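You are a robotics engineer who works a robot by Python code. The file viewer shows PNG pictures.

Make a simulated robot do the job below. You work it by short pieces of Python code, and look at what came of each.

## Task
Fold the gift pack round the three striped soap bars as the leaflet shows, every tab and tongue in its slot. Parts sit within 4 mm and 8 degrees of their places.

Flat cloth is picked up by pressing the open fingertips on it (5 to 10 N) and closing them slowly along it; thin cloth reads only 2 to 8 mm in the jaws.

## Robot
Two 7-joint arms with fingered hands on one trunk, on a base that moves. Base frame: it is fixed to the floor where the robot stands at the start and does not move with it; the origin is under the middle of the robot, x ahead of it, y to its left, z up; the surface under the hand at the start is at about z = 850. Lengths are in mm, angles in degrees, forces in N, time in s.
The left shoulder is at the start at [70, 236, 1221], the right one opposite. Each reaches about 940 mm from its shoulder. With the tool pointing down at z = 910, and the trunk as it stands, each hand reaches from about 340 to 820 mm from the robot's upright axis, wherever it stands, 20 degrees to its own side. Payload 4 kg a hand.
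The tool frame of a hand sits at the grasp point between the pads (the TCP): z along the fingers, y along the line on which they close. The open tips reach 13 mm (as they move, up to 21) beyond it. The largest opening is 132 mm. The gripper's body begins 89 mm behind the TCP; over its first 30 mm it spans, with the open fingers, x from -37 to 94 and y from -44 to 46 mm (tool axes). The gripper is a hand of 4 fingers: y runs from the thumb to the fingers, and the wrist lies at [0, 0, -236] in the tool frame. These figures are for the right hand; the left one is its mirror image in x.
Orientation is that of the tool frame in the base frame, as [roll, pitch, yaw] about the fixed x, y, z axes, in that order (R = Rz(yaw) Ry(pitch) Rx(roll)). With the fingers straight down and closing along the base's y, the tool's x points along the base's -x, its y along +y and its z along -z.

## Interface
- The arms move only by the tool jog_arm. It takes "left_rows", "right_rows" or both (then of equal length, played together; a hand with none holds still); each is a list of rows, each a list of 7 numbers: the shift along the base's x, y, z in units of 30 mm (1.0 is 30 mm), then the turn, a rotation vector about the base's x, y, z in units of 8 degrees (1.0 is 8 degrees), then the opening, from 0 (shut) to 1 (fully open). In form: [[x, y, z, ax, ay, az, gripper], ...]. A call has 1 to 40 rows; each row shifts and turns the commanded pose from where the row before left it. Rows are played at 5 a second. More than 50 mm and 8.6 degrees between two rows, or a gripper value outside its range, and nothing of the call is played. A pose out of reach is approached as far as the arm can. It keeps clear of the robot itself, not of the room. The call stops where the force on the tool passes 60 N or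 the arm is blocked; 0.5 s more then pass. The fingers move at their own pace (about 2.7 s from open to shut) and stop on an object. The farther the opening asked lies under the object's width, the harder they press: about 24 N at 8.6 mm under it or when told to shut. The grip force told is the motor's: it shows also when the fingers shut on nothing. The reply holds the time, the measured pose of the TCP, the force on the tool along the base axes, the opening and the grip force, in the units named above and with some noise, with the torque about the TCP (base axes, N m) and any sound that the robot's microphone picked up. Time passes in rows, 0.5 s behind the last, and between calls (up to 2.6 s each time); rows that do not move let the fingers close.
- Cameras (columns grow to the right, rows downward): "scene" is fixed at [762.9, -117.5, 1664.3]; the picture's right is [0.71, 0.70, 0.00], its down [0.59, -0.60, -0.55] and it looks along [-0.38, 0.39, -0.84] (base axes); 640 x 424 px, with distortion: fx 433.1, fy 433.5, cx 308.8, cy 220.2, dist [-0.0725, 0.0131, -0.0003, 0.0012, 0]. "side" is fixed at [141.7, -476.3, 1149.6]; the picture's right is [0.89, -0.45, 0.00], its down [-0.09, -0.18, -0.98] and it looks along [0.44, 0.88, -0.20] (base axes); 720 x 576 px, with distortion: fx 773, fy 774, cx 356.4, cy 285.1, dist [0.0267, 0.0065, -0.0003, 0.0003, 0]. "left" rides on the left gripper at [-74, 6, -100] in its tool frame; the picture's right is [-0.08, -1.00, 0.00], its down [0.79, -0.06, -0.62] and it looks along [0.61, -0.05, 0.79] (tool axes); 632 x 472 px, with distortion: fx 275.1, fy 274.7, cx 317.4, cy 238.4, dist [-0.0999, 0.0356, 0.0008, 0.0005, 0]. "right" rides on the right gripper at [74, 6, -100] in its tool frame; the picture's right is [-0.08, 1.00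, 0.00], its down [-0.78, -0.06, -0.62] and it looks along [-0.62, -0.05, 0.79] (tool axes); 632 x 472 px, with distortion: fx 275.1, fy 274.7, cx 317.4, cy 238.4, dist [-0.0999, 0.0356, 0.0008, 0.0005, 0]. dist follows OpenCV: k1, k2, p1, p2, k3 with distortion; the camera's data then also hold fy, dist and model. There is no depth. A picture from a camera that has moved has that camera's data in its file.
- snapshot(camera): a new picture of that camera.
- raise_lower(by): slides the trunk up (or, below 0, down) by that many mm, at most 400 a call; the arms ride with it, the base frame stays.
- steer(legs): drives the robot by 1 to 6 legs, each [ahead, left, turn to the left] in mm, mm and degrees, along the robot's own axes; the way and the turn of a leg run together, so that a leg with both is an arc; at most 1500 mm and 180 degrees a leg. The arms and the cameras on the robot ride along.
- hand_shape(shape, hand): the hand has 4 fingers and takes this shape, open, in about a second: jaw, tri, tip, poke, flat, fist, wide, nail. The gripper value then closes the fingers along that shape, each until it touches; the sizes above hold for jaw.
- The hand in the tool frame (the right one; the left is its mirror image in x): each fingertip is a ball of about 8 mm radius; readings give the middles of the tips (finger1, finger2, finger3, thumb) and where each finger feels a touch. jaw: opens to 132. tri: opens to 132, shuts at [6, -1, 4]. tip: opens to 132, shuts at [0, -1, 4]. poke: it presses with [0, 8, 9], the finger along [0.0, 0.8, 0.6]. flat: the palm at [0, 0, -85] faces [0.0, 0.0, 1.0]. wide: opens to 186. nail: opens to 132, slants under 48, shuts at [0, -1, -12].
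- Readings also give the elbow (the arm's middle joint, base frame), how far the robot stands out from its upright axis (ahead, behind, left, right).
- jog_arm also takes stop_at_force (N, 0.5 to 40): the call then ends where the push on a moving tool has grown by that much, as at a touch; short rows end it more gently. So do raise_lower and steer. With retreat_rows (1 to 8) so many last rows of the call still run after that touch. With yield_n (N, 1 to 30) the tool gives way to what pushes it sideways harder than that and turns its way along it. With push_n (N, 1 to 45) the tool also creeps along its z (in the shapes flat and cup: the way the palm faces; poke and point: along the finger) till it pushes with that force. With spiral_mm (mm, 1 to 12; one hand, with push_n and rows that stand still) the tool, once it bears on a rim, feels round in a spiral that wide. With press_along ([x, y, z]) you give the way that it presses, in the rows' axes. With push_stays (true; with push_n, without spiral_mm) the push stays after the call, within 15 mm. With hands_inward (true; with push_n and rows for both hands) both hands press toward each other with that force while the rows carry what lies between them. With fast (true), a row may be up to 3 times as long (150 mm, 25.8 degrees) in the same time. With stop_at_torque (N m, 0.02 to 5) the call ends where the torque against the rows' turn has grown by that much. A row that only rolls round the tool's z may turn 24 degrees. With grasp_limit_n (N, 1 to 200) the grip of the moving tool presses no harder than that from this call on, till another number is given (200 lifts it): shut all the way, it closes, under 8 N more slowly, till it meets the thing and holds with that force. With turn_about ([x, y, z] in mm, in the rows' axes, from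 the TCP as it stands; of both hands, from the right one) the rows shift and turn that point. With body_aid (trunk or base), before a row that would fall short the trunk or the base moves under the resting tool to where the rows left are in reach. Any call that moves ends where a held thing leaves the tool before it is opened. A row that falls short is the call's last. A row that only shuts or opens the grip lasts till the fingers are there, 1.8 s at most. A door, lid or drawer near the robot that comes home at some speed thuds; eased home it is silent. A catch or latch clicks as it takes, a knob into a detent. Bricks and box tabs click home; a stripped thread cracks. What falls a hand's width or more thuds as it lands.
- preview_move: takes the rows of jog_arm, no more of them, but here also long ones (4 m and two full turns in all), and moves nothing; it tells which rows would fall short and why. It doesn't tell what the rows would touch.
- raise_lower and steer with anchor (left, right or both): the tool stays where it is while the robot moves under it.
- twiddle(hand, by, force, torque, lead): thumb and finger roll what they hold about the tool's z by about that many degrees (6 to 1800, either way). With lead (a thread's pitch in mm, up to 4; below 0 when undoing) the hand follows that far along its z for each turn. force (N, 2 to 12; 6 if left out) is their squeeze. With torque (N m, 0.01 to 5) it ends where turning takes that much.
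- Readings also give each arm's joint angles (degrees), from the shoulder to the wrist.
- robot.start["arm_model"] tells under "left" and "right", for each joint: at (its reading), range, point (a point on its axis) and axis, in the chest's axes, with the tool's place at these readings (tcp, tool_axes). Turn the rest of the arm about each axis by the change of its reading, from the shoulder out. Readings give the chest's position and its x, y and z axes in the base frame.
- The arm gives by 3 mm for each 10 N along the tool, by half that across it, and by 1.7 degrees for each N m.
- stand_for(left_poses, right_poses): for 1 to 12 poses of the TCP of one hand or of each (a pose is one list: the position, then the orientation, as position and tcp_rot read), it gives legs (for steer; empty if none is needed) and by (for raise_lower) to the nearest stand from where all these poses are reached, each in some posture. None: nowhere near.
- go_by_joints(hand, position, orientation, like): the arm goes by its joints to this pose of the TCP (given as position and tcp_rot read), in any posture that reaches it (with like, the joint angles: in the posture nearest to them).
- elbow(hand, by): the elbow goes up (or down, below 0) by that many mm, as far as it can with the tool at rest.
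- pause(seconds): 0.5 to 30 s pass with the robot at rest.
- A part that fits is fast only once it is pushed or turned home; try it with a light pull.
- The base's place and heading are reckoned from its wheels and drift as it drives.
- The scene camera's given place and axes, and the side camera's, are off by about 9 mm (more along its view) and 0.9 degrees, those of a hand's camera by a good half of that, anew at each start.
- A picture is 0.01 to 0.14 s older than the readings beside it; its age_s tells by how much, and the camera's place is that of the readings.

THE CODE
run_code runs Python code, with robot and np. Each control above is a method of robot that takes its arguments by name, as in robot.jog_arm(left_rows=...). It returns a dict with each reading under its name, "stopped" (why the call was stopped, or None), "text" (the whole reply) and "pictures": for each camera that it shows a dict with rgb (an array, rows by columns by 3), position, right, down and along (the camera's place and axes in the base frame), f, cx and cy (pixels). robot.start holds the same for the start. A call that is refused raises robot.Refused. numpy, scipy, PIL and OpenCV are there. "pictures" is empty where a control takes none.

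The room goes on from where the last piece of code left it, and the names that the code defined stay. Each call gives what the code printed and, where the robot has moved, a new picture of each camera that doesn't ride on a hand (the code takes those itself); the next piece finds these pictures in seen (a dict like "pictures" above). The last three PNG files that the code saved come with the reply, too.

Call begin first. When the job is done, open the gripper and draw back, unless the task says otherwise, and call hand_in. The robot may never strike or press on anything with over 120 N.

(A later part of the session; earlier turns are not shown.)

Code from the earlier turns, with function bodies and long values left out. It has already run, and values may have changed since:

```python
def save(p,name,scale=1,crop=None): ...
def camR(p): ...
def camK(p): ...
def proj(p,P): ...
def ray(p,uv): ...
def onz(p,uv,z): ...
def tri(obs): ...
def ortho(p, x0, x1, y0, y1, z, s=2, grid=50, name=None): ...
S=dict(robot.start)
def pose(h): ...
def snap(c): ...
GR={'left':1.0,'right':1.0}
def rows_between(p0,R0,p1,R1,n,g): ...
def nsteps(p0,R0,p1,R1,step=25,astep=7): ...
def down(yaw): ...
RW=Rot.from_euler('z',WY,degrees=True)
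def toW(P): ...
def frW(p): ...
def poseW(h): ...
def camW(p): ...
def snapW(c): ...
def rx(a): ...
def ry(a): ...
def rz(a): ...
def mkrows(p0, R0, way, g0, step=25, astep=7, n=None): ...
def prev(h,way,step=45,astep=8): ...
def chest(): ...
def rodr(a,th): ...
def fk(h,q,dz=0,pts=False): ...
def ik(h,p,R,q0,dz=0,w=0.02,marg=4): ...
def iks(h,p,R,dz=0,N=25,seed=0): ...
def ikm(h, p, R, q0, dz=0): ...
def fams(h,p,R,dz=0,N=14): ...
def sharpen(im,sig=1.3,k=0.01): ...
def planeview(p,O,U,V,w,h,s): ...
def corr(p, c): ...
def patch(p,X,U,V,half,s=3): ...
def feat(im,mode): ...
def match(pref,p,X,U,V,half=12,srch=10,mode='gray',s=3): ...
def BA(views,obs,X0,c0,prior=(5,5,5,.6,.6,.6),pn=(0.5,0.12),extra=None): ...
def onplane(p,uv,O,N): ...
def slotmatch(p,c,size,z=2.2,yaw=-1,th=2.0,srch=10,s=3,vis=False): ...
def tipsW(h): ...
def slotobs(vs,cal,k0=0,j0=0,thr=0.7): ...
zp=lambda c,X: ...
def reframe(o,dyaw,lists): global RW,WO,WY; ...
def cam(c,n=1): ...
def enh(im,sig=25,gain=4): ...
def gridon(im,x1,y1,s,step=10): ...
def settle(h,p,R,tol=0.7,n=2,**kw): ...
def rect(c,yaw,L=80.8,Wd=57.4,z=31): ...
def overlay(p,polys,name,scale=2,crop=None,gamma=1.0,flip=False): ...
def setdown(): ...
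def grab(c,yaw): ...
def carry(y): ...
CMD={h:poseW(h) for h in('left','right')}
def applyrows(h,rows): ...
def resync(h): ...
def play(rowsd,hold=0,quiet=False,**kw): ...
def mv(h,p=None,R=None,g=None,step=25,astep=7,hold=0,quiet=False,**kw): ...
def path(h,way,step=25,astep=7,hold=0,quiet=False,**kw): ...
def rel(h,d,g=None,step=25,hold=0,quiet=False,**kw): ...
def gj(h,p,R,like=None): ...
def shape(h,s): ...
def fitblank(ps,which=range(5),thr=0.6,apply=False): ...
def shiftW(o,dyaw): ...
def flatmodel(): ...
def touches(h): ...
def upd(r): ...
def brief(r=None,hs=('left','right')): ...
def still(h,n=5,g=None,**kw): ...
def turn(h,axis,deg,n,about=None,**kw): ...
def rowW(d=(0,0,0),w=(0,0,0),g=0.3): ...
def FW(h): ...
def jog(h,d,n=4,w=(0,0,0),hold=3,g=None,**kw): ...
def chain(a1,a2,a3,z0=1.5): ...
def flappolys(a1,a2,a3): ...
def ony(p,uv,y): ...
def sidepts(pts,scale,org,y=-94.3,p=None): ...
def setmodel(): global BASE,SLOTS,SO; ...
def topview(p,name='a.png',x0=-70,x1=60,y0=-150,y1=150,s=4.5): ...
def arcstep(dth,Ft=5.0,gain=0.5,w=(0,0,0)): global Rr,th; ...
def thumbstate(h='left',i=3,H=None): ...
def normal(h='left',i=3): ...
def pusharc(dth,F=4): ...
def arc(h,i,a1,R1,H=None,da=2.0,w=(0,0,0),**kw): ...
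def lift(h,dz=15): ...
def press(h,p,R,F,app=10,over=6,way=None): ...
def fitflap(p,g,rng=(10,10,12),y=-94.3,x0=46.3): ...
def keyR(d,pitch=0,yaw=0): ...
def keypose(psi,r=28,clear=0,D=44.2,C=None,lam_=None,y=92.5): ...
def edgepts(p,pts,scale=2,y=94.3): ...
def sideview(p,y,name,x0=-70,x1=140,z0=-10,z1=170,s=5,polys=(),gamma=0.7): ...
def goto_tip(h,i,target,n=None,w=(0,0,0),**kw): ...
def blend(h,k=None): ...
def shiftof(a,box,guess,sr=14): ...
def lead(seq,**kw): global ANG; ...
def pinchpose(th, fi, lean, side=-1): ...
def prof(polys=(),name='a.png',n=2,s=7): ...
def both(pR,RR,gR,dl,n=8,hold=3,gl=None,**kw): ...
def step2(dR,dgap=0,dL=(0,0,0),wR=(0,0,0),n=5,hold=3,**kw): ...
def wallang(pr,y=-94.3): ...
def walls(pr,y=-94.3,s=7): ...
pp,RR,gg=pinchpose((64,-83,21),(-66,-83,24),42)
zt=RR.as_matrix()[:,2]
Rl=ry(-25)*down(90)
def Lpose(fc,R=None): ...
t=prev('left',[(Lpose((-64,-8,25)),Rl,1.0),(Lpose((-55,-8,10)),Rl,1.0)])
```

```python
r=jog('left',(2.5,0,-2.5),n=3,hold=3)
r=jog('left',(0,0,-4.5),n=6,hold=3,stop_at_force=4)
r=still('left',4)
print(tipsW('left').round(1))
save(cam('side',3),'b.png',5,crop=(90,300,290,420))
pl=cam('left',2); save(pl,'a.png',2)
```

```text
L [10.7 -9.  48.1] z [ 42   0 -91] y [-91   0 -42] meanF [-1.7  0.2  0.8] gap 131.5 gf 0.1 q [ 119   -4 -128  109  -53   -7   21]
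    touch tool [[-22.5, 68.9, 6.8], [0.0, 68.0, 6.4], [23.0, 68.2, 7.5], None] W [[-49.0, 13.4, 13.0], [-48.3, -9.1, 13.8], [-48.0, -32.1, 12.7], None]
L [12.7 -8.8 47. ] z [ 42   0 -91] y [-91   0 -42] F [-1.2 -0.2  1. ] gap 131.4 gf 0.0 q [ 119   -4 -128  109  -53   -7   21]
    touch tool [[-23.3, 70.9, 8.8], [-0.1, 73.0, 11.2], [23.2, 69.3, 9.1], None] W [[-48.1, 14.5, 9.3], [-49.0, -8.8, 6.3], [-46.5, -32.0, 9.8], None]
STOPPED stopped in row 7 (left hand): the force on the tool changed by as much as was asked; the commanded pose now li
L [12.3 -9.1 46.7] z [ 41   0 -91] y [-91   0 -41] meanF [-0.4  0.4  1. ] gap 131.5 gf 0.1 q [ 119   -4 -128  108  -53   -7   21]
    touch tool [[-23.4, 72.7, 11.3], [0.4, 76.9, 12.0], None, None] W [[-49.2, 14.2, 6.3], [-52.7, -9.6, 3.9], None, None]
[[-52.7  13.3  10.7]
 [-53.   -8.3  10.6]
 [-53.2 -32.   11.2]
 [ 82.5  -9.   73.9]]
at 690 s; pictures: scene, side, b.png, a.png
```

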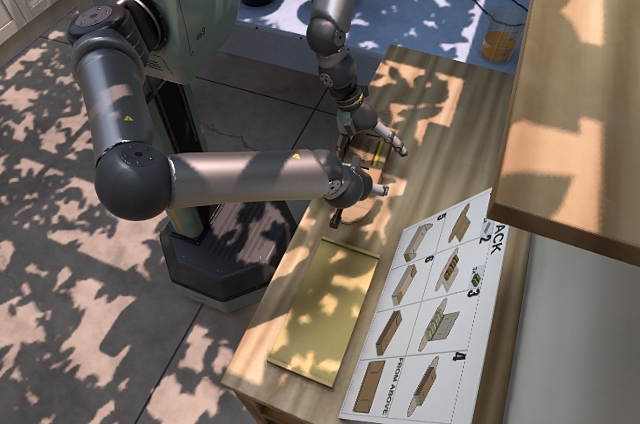

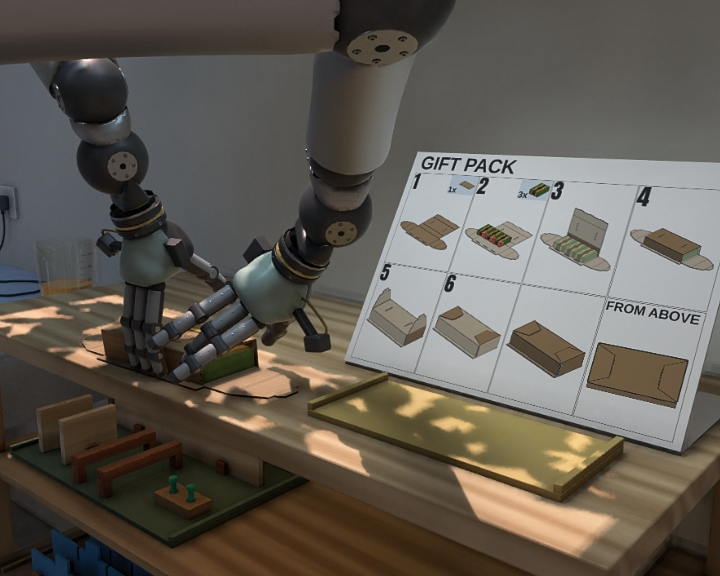

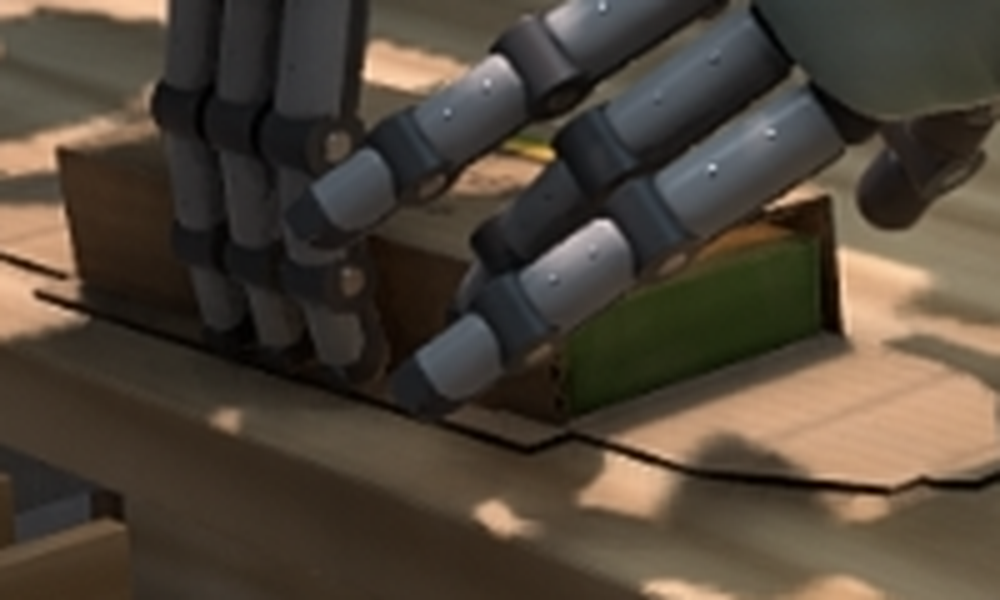

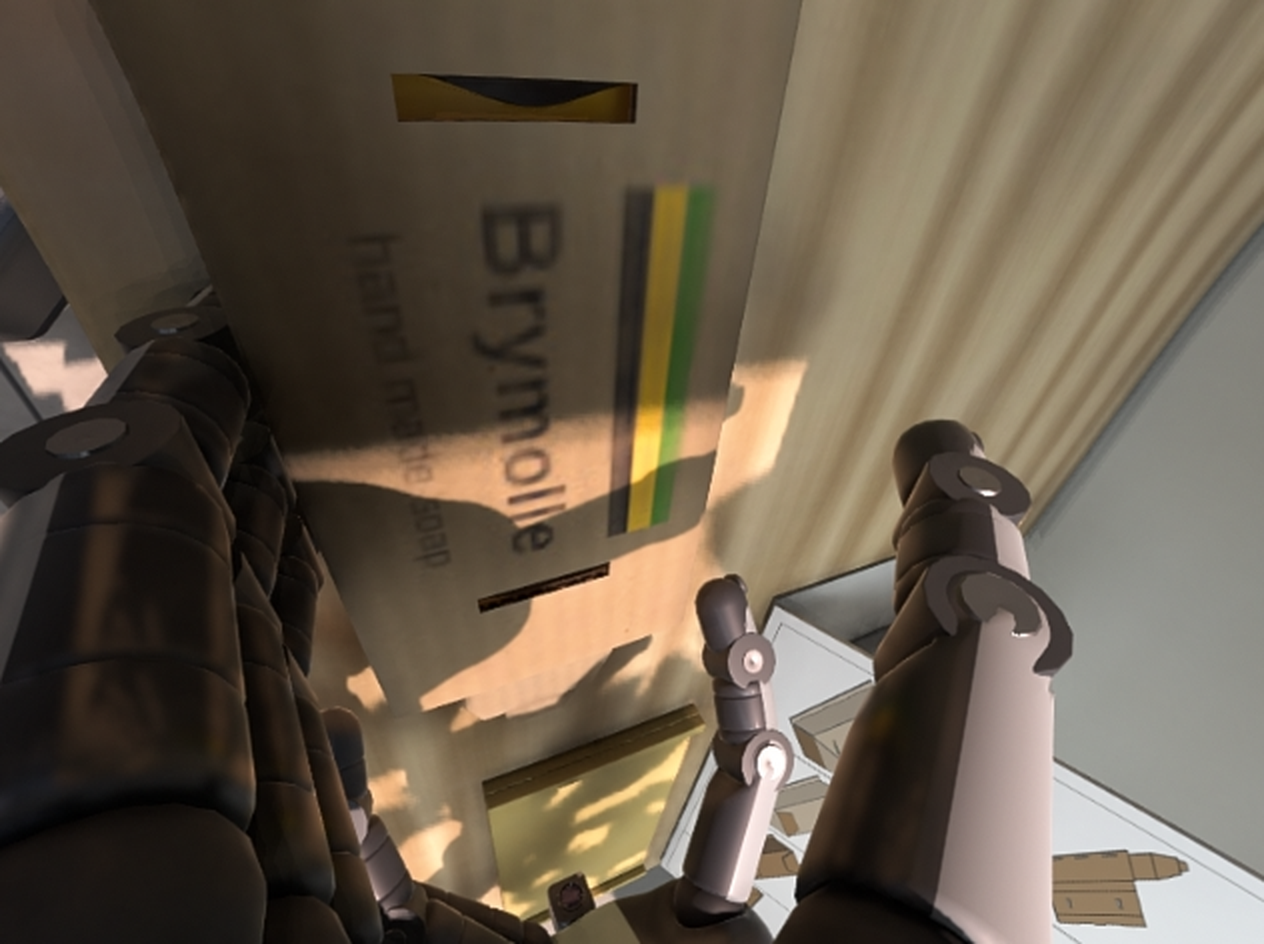

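```python
r=jog('left',(-1.5,0,0.3),n=2,hold=1)
r=still('left',14,push_n=18,push_stays=True,press_along=[0,0,-1])
print(tipsW('left').round(1))
pp,RR,gg=pinchpose((65.5,-83,20),(-62.5,-83,22),42)
r=mv('right',pp,RR,step=4,stop_at_force=3,hold=2)
r=still('right',3)
print(tipsW('right').round(1)); brief()
pr=prof([chain(90,90,90)+[2,0]]); save(cam('side',3),'b.png',5,crop=(90,300,290,420))
```

```text
L [10.3 -8.4 45.4] z [ 42   0 -91] y [-91   0 -42] F [ 0.  -0.2  0.9] gap 130.8 gf 0.1 q [ 119   -4 -128  109  -53   -7   21]
    touch tool [[-22.8, 78.2, 11.6], None, None, None] W [[-55.9, 14.3, 2.3], None, None, None]
L [11.1 -8.1 42.7] z [ 40   0 -92] y [-92   0 -40] meanF [ 1.7  0.3 16.3] gap 131.2 gf 0.0 q [ 118   -3 -128  108  -52   -6   20]
    touch tool [[-23.0, 76.4, 10.9], [-0.2, 76.2, 10.8], [23.4, 75.9, 10.9], None] W [[-54.7, 14.8, 2.4], [-54.6, -8.0, 2.6], [-54.3, -31.6, 2.7], None]
[[-54.3  15.4   9.2]
 [-54.4  -8.1   8.8]
 [-54.6 -30.3   8. ]
 [ 81.9  -7.8  68.4]]
R [ -0.4 -86.3  22.8] z [ -1  67 -74] y [-100    0    2] meanF [ 0.2 -0.  -0.2] gap 112.5 gf 0.1 q [  96   48 -118  103  -32   24  -32]
R [ -0.4 -86.3  22.9] z [ -1  67 -74] y [-100    0    2] meanF [0.3 0.2 0.1] gap 112.5 gf 0.1 q [  96   48 -118  103  -32   24  -32]
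[[-103.2 -111.7   18.4]
 [ -64.7  -83.2   20.2]
 [-101.7  -77.    48.8]
 [  65.4  -84.    19. ]]
L [11.4 -8.1 42.7] z [ 39   0 -92] y [-92   0 -39] meanF [ 3.   0.  18.5] gap 131.1 gf 0.0 q [ 118   -4 -128  108  -52   -6   20]
    touch tool [[-22.9, 77.5, 10.7], [0.3, 75.9, 11.1], [22.6, 77.9, 11.2], None] W [[-55.7, 14.8, 2.3], [-54.0, -8.4, 2.6], [-55.8, -30.7, 1.8], None]
R [ -0.4 -86.3  22.9] z [ -1  67 -74] y [-100    0    2] meanF [0.3 0.2 0.1] gap 112.5 gf 0.1 q [  96   48 -118  103  -32   24  -32]
at 697 s; pictures: scene, side, a.png, b.png
```

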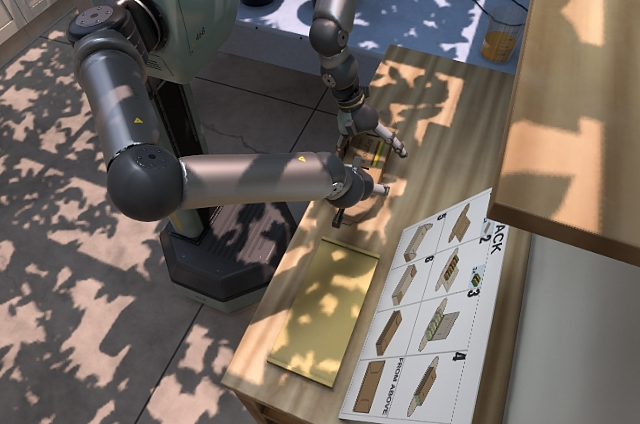

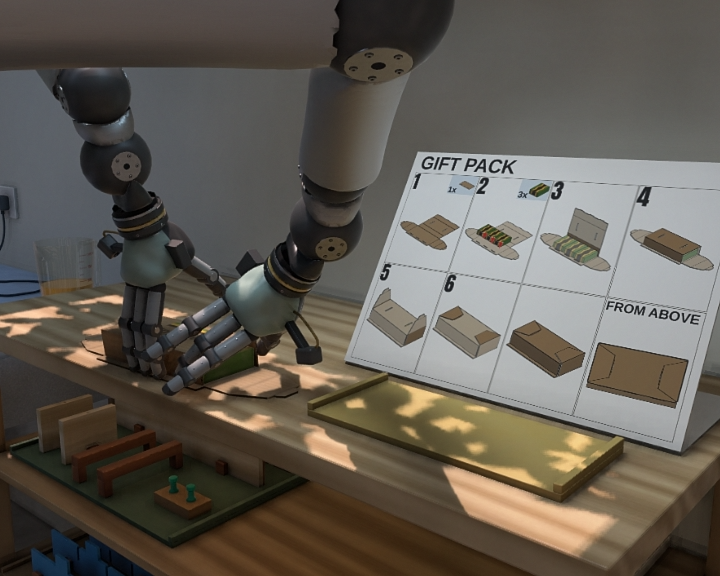

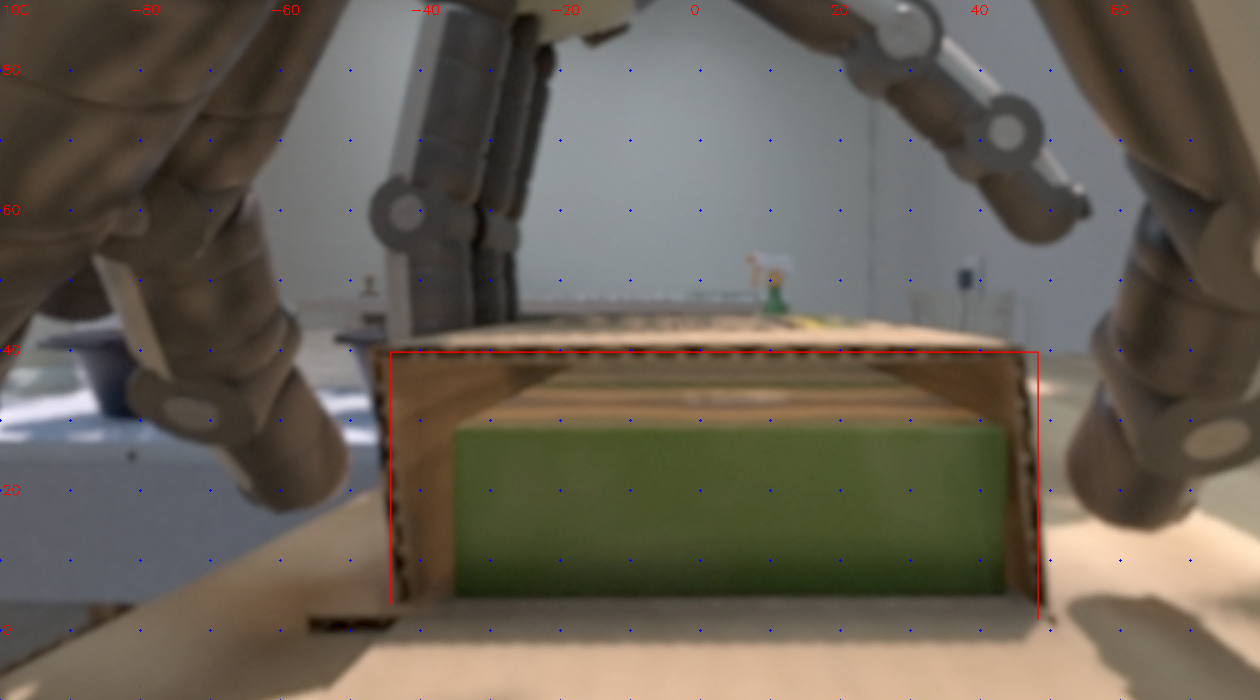

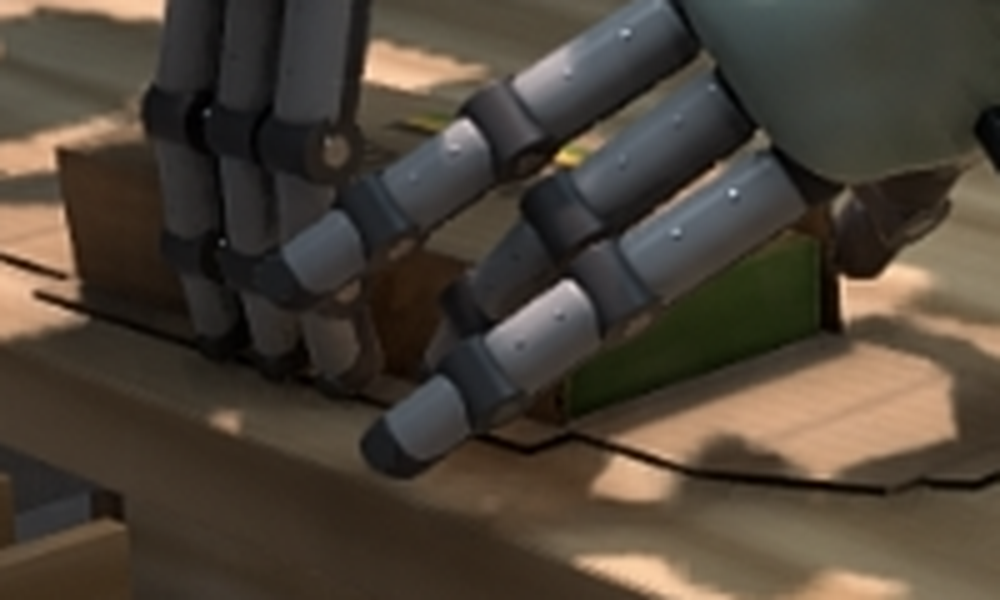

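```python
r=jog('right',(1.2,0,6.5),n=3,hold=1)
r=still('right',10,g=89/132,grasp_limit_n=18)
print(tipsW('right').round(1))
def liftfront(deg,h='right',piv=(46,0,30),n=2):
    p,R=CMD[h]; pv=np.array([piv[0],p[1],piv[2]]); q=pv+ry(deg).apply(p-pv)
    return jog(h,q-p,n=n,w=(0,deg,0),hold=3)
for i in range(5):
    r=liftfront(0.6)
    F=RW.inv().apply(S['right_mean force']) if 'right_mean force' in S else FW('right')
    print('  L',RW.inv().apply(S['left_force']).round(1),'T',np.round(RW.inv().apply(S['right_torque']),2) if 'right_torque' in S else None)
    if r['stopped'] or 'heard' in r['text'] or F[2]<-9: break
pr=prof([chain(90,90,90)+[2,0]]); save(cam('side',3),'b.png',5,crop=(90,300,290,420))
```

```text
R [  1.4 -86.7  30. ] z [ -1  67 -74] y [-100    0    2] F [ 1.  -0.5  0.3] gap 112.5 gf 0.0 q [  96   49 -118  103  -32   25  -31]
R [  1.1 -86.1  29.7] z [ -2  67 -74] y [-100   -1    2] meanF [-0.7  0.4  0.1] gap 95.8 gf 12.1 q [  96   48 -118  103  -32   25  -32]
    touch tool [None, [-0.8, 48.0, 4.1], None, [1.5, -47.2, 4.4]] W [None, [-46.9, -83.0, 28.1], None, [48.2, -84.0, 24.6]]
[[ -78.  -101.6   13.7]
 [ -52.5  -83.6   26.9]
 [ -83.4  -69.1   46.4]
 [  55.5  -84.1   26.7]]
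R [  1.5 -86.2  30.4] z [ -2  67 -75] y [-100    0    3] meanF [ 0.1 -0.4 -0.1] gap 93.9 gf 13.7 q [  96   48 -118  103  -32   25  -31]
    touch tool [None, [0.1, 47.3, 4.8], None, [-0.1, -47.8, 4.0]] W [None, [-45.8, -83.1, 28.0], None, [49.2, -83.4, 26.2]]
  L [ 2.5  1.1 19.4] T None
R [  1.8 -85.8  31.5] z [ -3  67 -74] y [-100    0    3] meanF [ 0.3 -0.6 -0.3] gap 94.3 gf 14.3 q [  96   48 -118  102  -33   26  -31]
    touch tool [None, [-0.2, 48.1, 5.2], None, [-0.3, -46.8, 4.4]] W [None, [-46.4, -82.3, 29.3], None, [48.5, -82.6, 26.9]]
  L [ 2.7 -0.3 18.1] T None
R [  1.9 -86.3  31.7] z [ -3  67 -75] y [-100    0    4] meanF [ 2.3 -0.3  0.8] gap 92.3 gf 11.2 q [  97   48 -118  102  -33   26  -31]
    touch tool [None, [-1.2, 46.0, 3.7], None, [-0.1, -47.4, 4.2]] W [None, [-44.1, -83.0, 31.6], None, [49.1, -83.4, 26.7]]
  L [ 1.8 -0.2 18.4] T None
R [  1.2 -85.7  32.4] z [ -4  67 -74] y [-100   -1    6] meanF [ 2.4  0.6 -0.1] gap 92.4 gf 11.2 q [  97   48 -118  102  -33   27  -30]
    touch tool [None, [-0.7, 45.0, 4.5], None, [-0.3, -48.7, 4.4]] W [None, [-43.9, -82.4, 32.0], None, [49.6, -82.3, 26.6]]
  L [ 2.   0.4 18.2] T None
R [  1.1 -85.7  32.8] z [ -5  67 -74] y [-100    0    6] meanF [2.3 1.  0. ] gap 92.3 gf 11.0 q [  97   47 -118  101  -34   27  -30]
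    touch tool [None, [-1.5, 44.5, 5.1], None, [0.2, -48.3, 4.2]] W [None, [-43.5, -81.4, 32.8], None, [49.1, -82.9, 26.5]]
  L [ 1.6 -0.8 19.1] T None
at 709 s; pictures: scene, side, a.png, b.png
```

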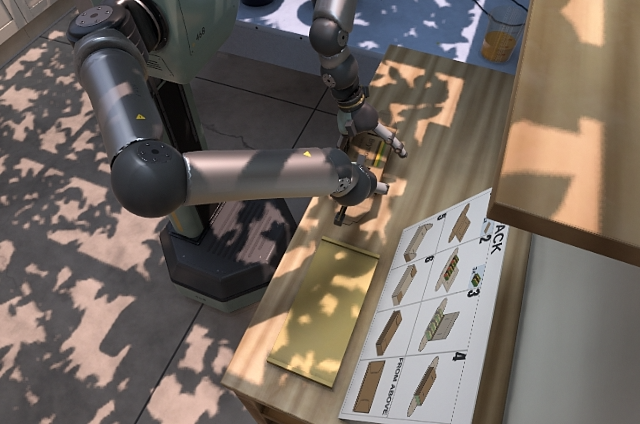

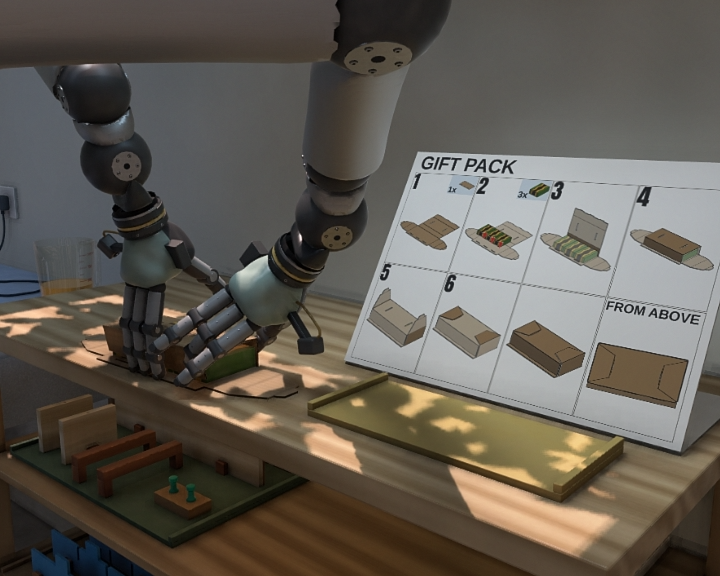

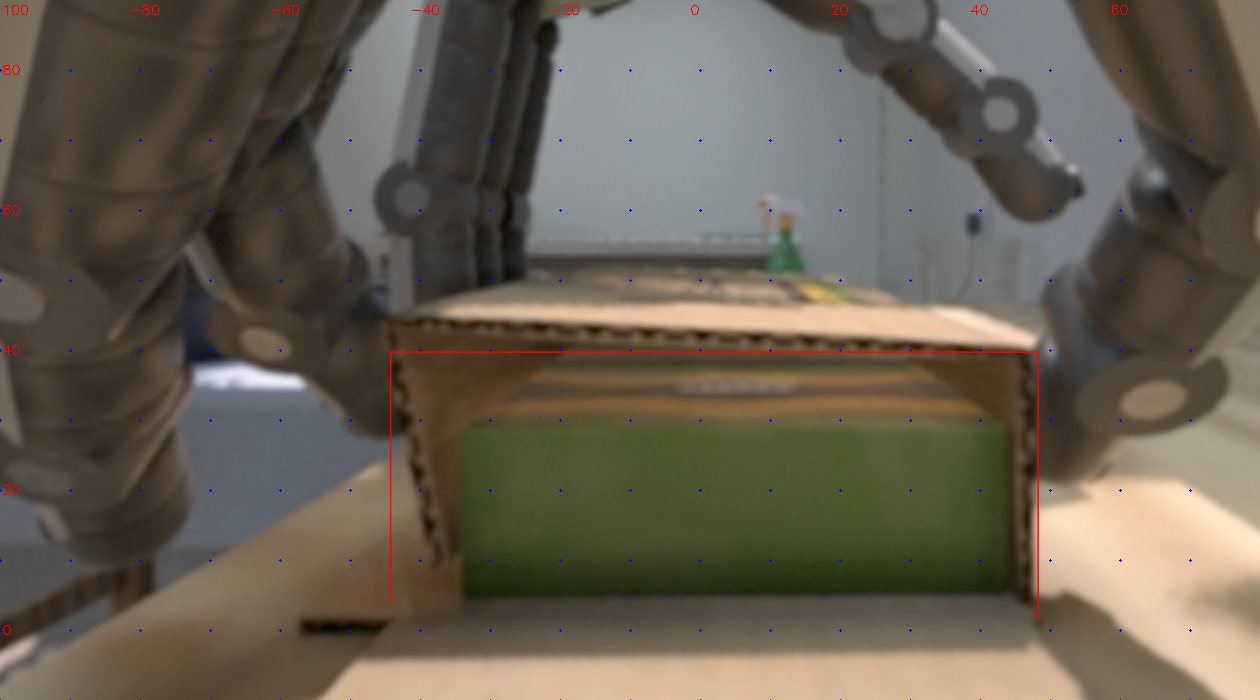

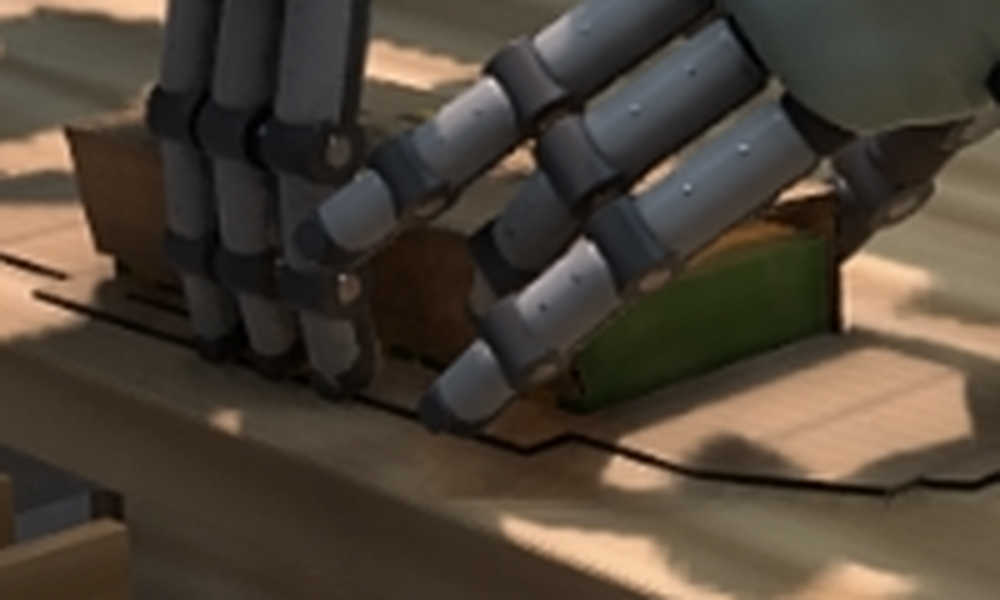

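```python
r=jog('right',(-2.2,0,0),n=4,hold=3)
pr=prof([chain(90,90,90)+[1.3,0]],name='b.png')
r=jog('right',(-1.6,0,0),n=4,hold=3); brief(None,('left',))
pr=prof([chain(90,90,90)+[1.3,0]])
```

```text
R [  0.5 -86.   32.8] z [ -5  67 -74] y [-100    0    6] meanF [ 3.5 -0.3  0. ] gap 92.9 gf 10.0 q [  97   48 -118  102  -34   27  -30]
    touch tool [None, [-0.8, 43.5, 4.2], None, [-0.1, -49.2, 3.9]] W [None, [-43.1, -82.7, 32.9], None, [49.4, -83.2, 27.0]]
R [ -1.1 -87.2  32.6] z [ -5  67 -74] y [-100    0    6] meanF [ 4.2 -0.9 -0. ] gap 93.0 gf 10.0 q [  97   48 -118  102  -34   27  -30]
    touch tool [None, [-1.4, 43.4, 4.5], None, [-0.2, -48.8, 5.0]] W [None, [-44.6, -83.2, 32.8], None, [47.4, -83.6, 26.0]]
L [ 9.9 -9.9 42.9] z [ 39   0 -92] y [-92   0 -39] meanF [ 1.2  0.9 18.9] gap 131.6 gf 0.1 q [ 118   -3 -128  108  -52   -6   19]
    touch tool [[-23.5, 76.1, 11.7], [0.3, 75.8, 11.1], [22.2, 76.5, 10.7], None] W [[-55.5, 13.5, 2.3], [-55.5, -10.3, 3.1], [-56.3, -32.2, 3.2], None]
at 712 s; pictures: scene, side, b.png, a.png
```

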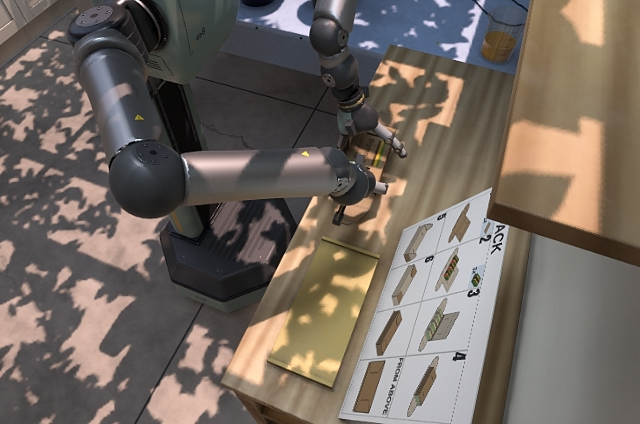

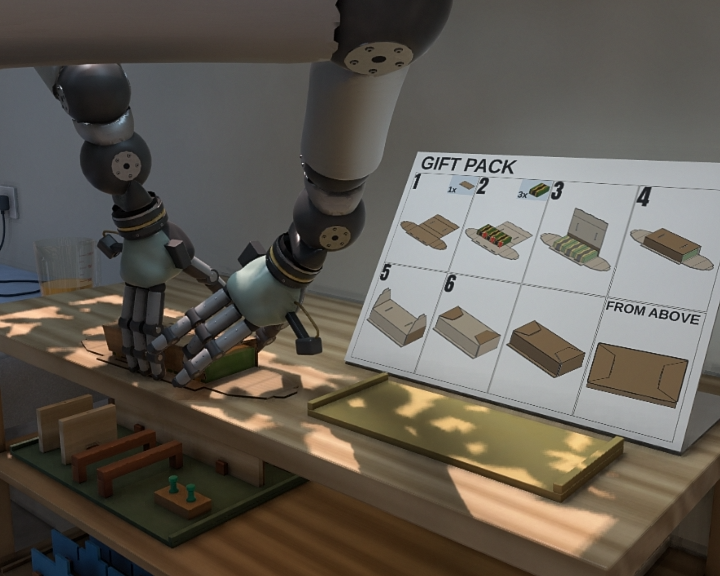

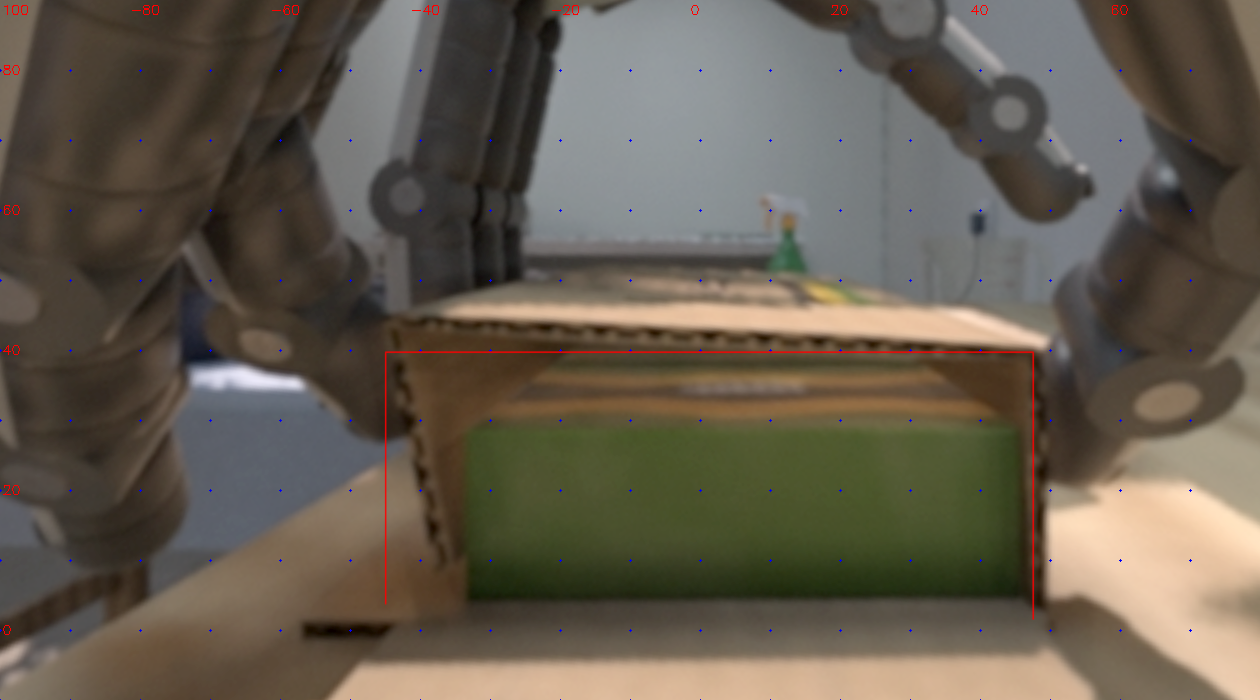

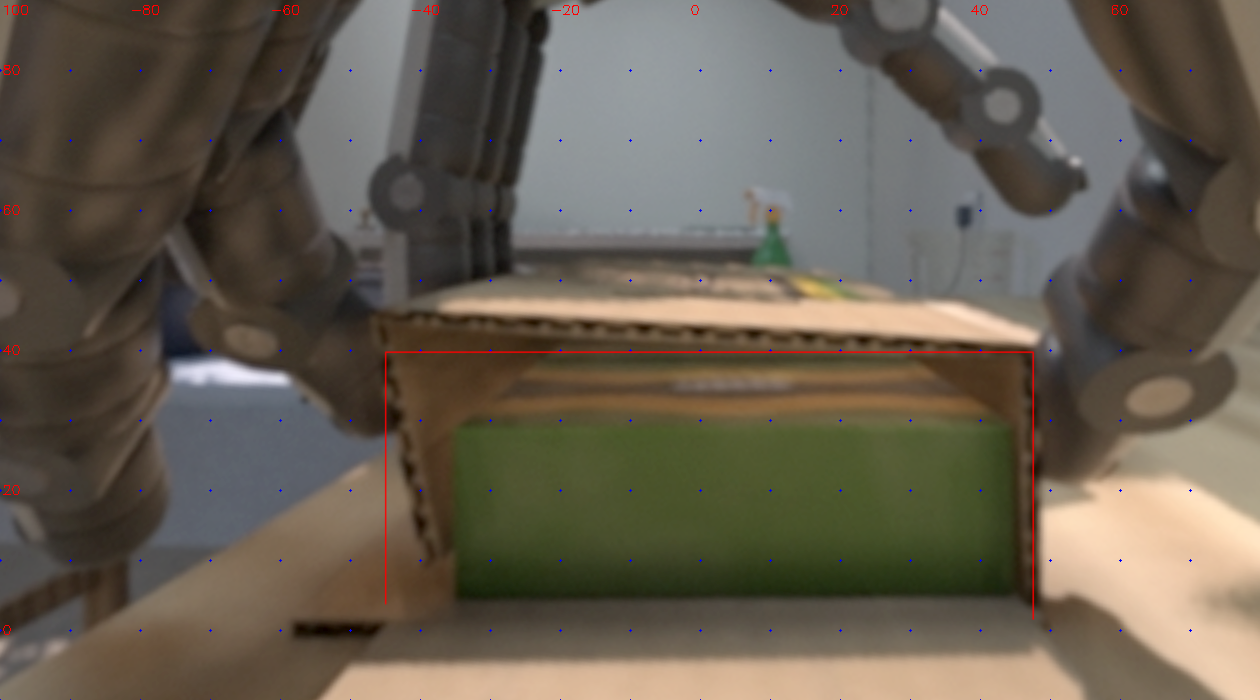

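```python
r=still('left',10,push_n=28,push_stays=True,press_along=[0,0,-1])
r=jog('right',(-2,0,0),n=4,hold=3)
r=jog('right',(-2,0,0),n=4,hold=3); brief(None,('left',))
pr=prof([chain(90,90,90)+[0,0]])
```

```text
L [10.2 -9.2 40.9] z [ 38   0 -93] y [-93   0 -38] meanF [ 1.6  0.9 26.1] gap 131.1 gf 0.0 q [ 118   -3 -128  107  -52   -5   19]
    touch tool [[-22.8, 75.7, 10.1], [-0.3, 76.2, 10.9], [23.0, 75.8, 11.1], None] W [[-56.1, 13.7, 3.1], [-56.3, -8.8, 2.1], [-55.9, -32.1, 2.1], None]
R [ -2.5 -87.   33.5] z [ -4  67 -74] y [-100    0    6] meanF [5.5 0.3 0.3] gap 92.8 gf 10.4 q [  97   48 -118  102  -34   26  -30]
    touch tool [None, [-0.7, 44.3, 3.5], None, [1.7, -50.8, 3.8]] W [None, [-46.8, -84.1, 34.0], None, [48.0, -85.8, 26.6]]
R [ -3.7 -87.7  33.7] z [ -4  67 -75] y [-100    0    6] meanF [ 6.2 -0.6 -0.1] gap 92.8 gf 10.3 q [  97   48 -118  103  -34   26  -30]
    touch tool [None, [-1.3, 43.2, 5.6], None, [0.9, -49.8, 4.8]] W [None, [-47.0, -83.0, 32.9], None, [45.8, -85.3, 26.6]]
L [10.4 -9.2 41. ] z [ 37  -1 -93] y [-93   0 -37] meanF [ 1.8  1.2 26.8] gap 131.5 gf 0.1 q [ 118   -3 -128  107  -52   -5   19]
    touch tool [[-23.3, 75.8, 10.4], [0.1, 75.9, 9.9], [22.8, 75.8, 10.4], None] W [[-55.9, 14.1, 2.8], [-56.3, -9.2, 3.4], [-56.0, -32.0, 3.1], None]
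at 718 s; pictures: scene, side, a.png
```

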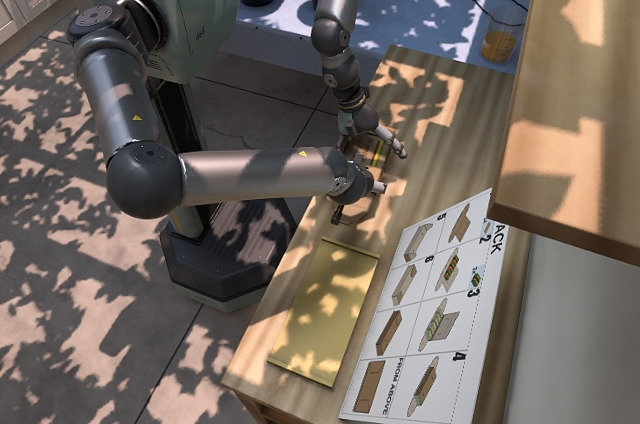

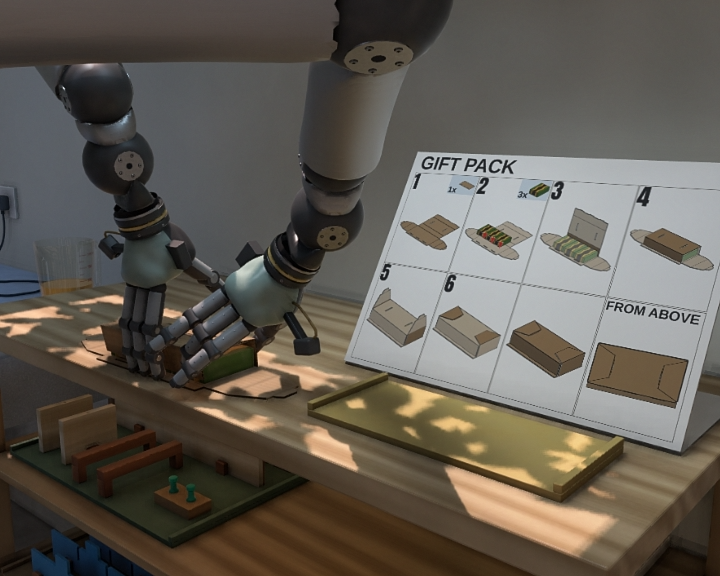

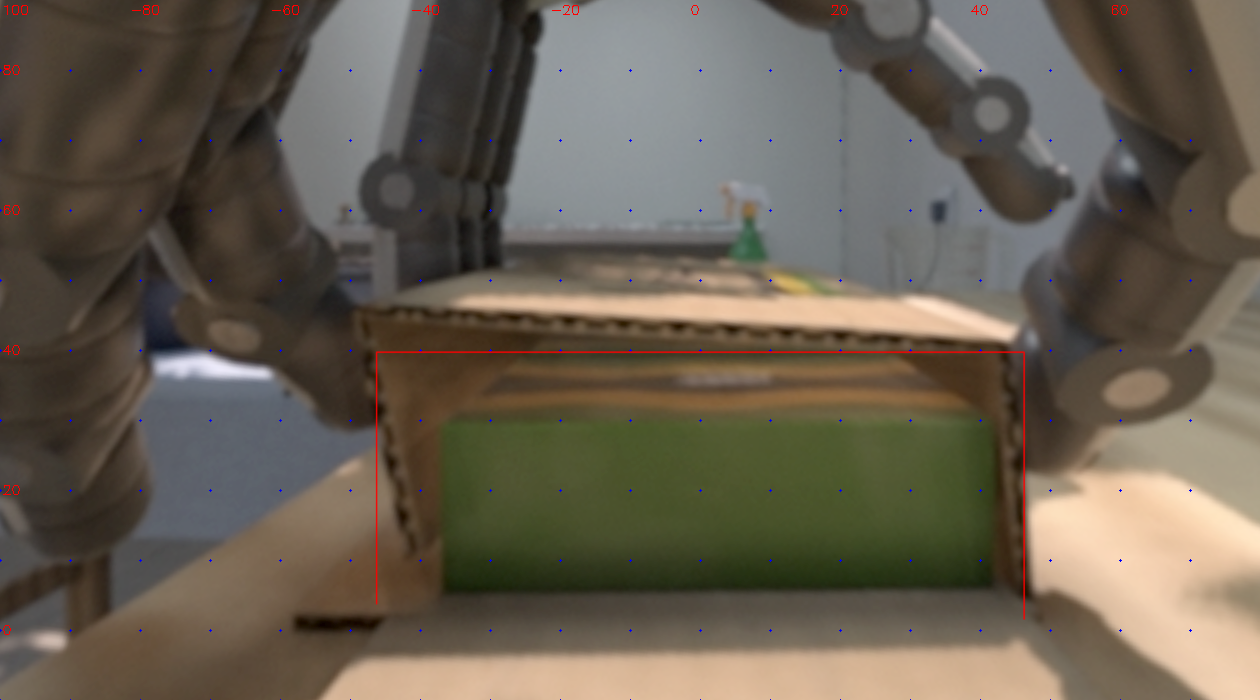

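```python
r=jog('right',(-1.7,0,0),n=4,hold=3); brief(None,('left',))
pr=prof([chain(90,90,90)+[0,0]])
```

```text
R [ -6.5 -86.4  34.5] z [ -4  67 -75] y [-100    0    6] meanF [ 6.5 -1.1 -0.4] gap 92.9 gf 11.1 q [  97   49 -118  103  -34   26  -30]
    touch tool [None, [-1.1, 42.5, 5.4], None, [1.6, -50.8, 4.3]] W [None, [-49.1, -81.9, 33.7], None, [44.0, -84.8, 27.3]]
L [10.3 -9.2 40.8] z [ 38   0 -93] y [-93   0 -38] meanF [ 1.7  1.3 28.3] gap 131.5 gf 0.1 q [ 118   -3 -128  107  -52   -5   18]
    touch tool [[-23.4, 76.2, 9.8], [0.1, 76.3, 10.1], [23.1, 75.8, 9.7], None] W [[-56.6, 14.2, 3.0], [-56.6, -9.4, 2.7], [-56.3, -32.3, 3.4], None]
at 719 s; pictures: scene, side, a.png
```

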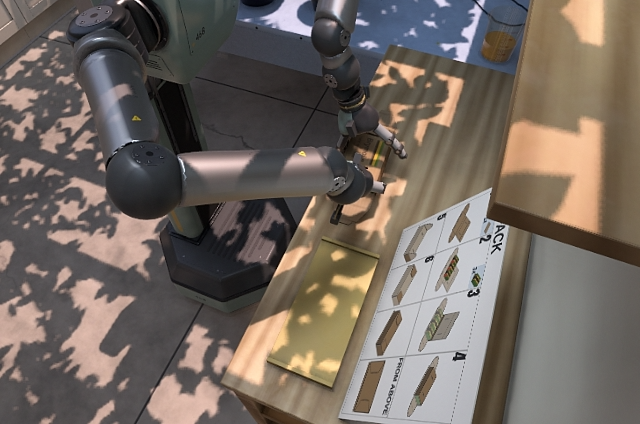

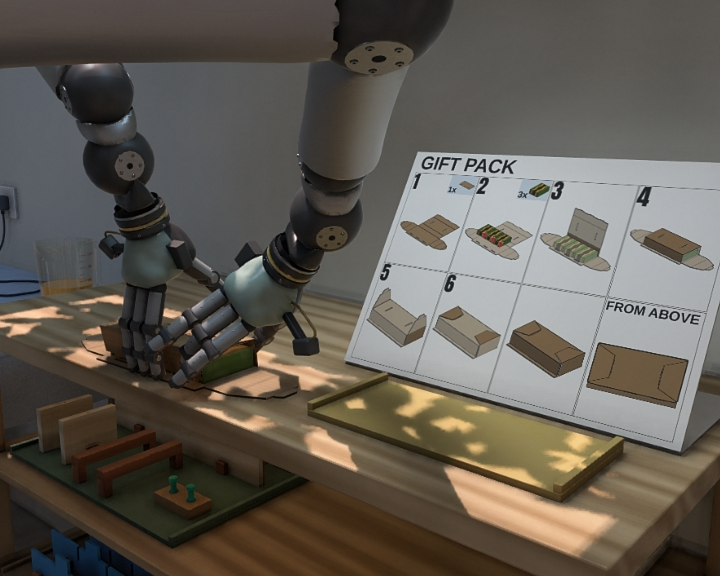

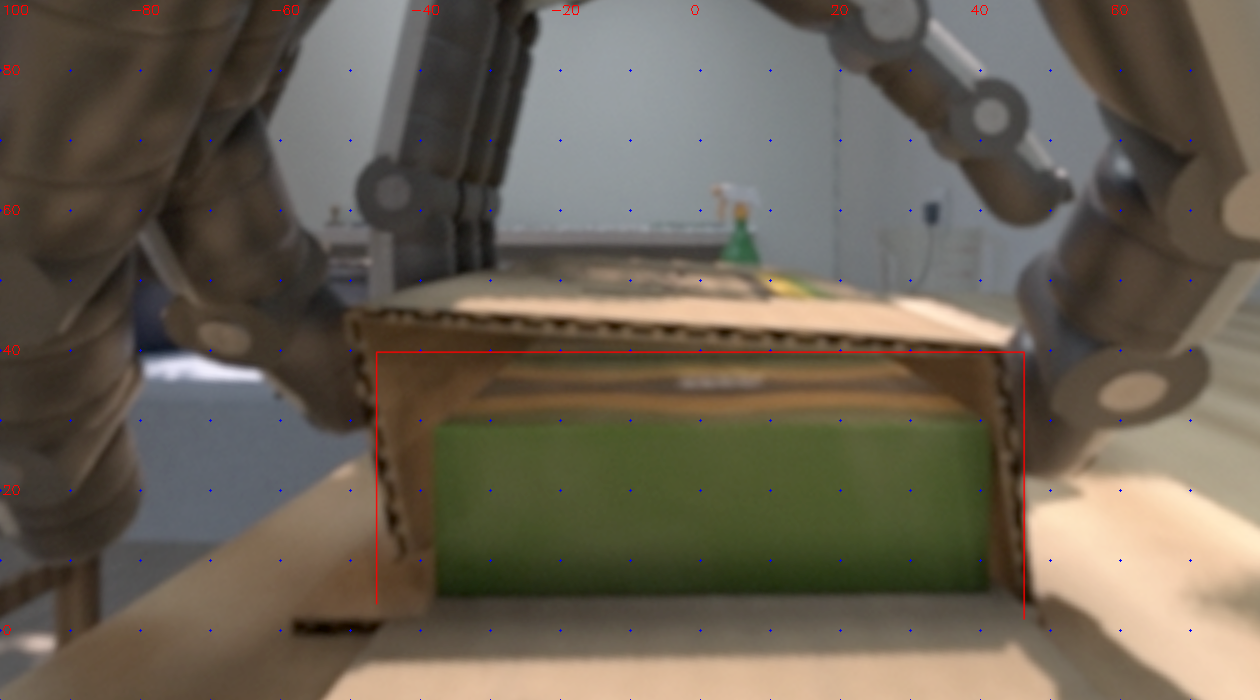

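```python
print(GR['right']*132)
r=jog('right',(1.6,0,0),n=3,hold=4,g=92.4/132)
pr=prof([chain(90,90,90)+[0.7,0]])
```

```text
89.0
R [ -7.5 -86.7  34.4] z [ -5  67 -74] y [-100    0    6] meanF [ 1.5 -0.6  1.4] gap 87.2 gf 0.8 q [  96   48 -118  103  -34   27  -30]
    touch tool [None, [-0.1, 42.9, 5.8], None, [1.4, -54.1, 4.3]] W [None, [-50.6, -82.8, 33.0], None, [46.2, -84.7, 26.8]]
at 722 s; pictures: scene, side, a.png
```

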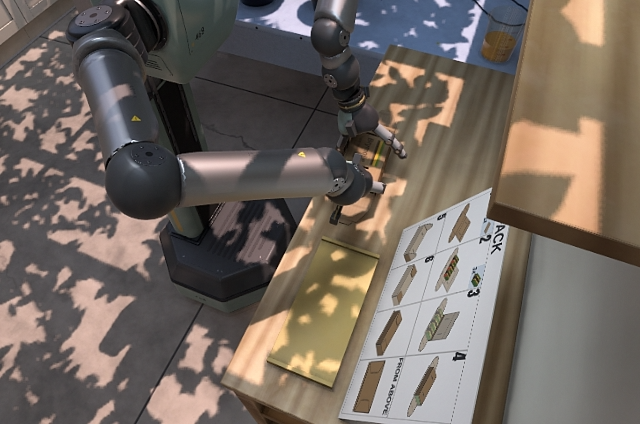

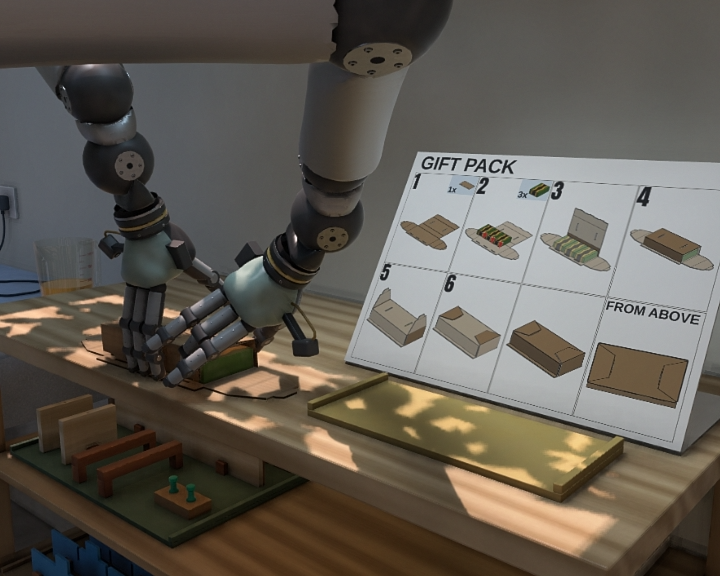

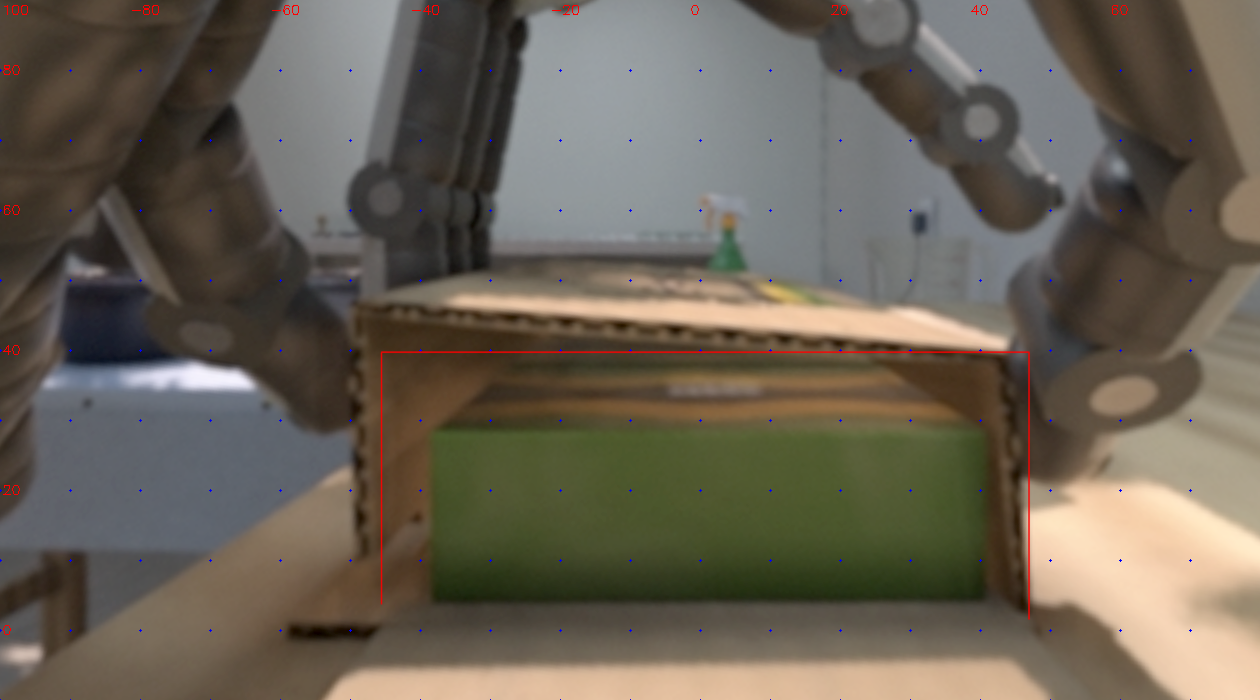

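```python
r=jog('right',(2.6,0,0),n=4,hold=3)
pr=prof([chain(90,90,90)+[0.7,0]])
```

```text
R [ -3.8 -86.4  32.9] z [ -5  67 -74] y [-100    0    7] meanF [-0.7 -0.2  1.2] gap 89.8 gf 0.5 q [  96   48 -118  102  -34   27  -30]
    touch tool [None, [0.1, 44.3, 4.1], None, [1.2, -51.7, 4.4]] W [None, [-48.2, -83.9, 32.8], None, [47.5, -84.1, 25.3]]
at 725 s; pictures: scene, side, a.png
```

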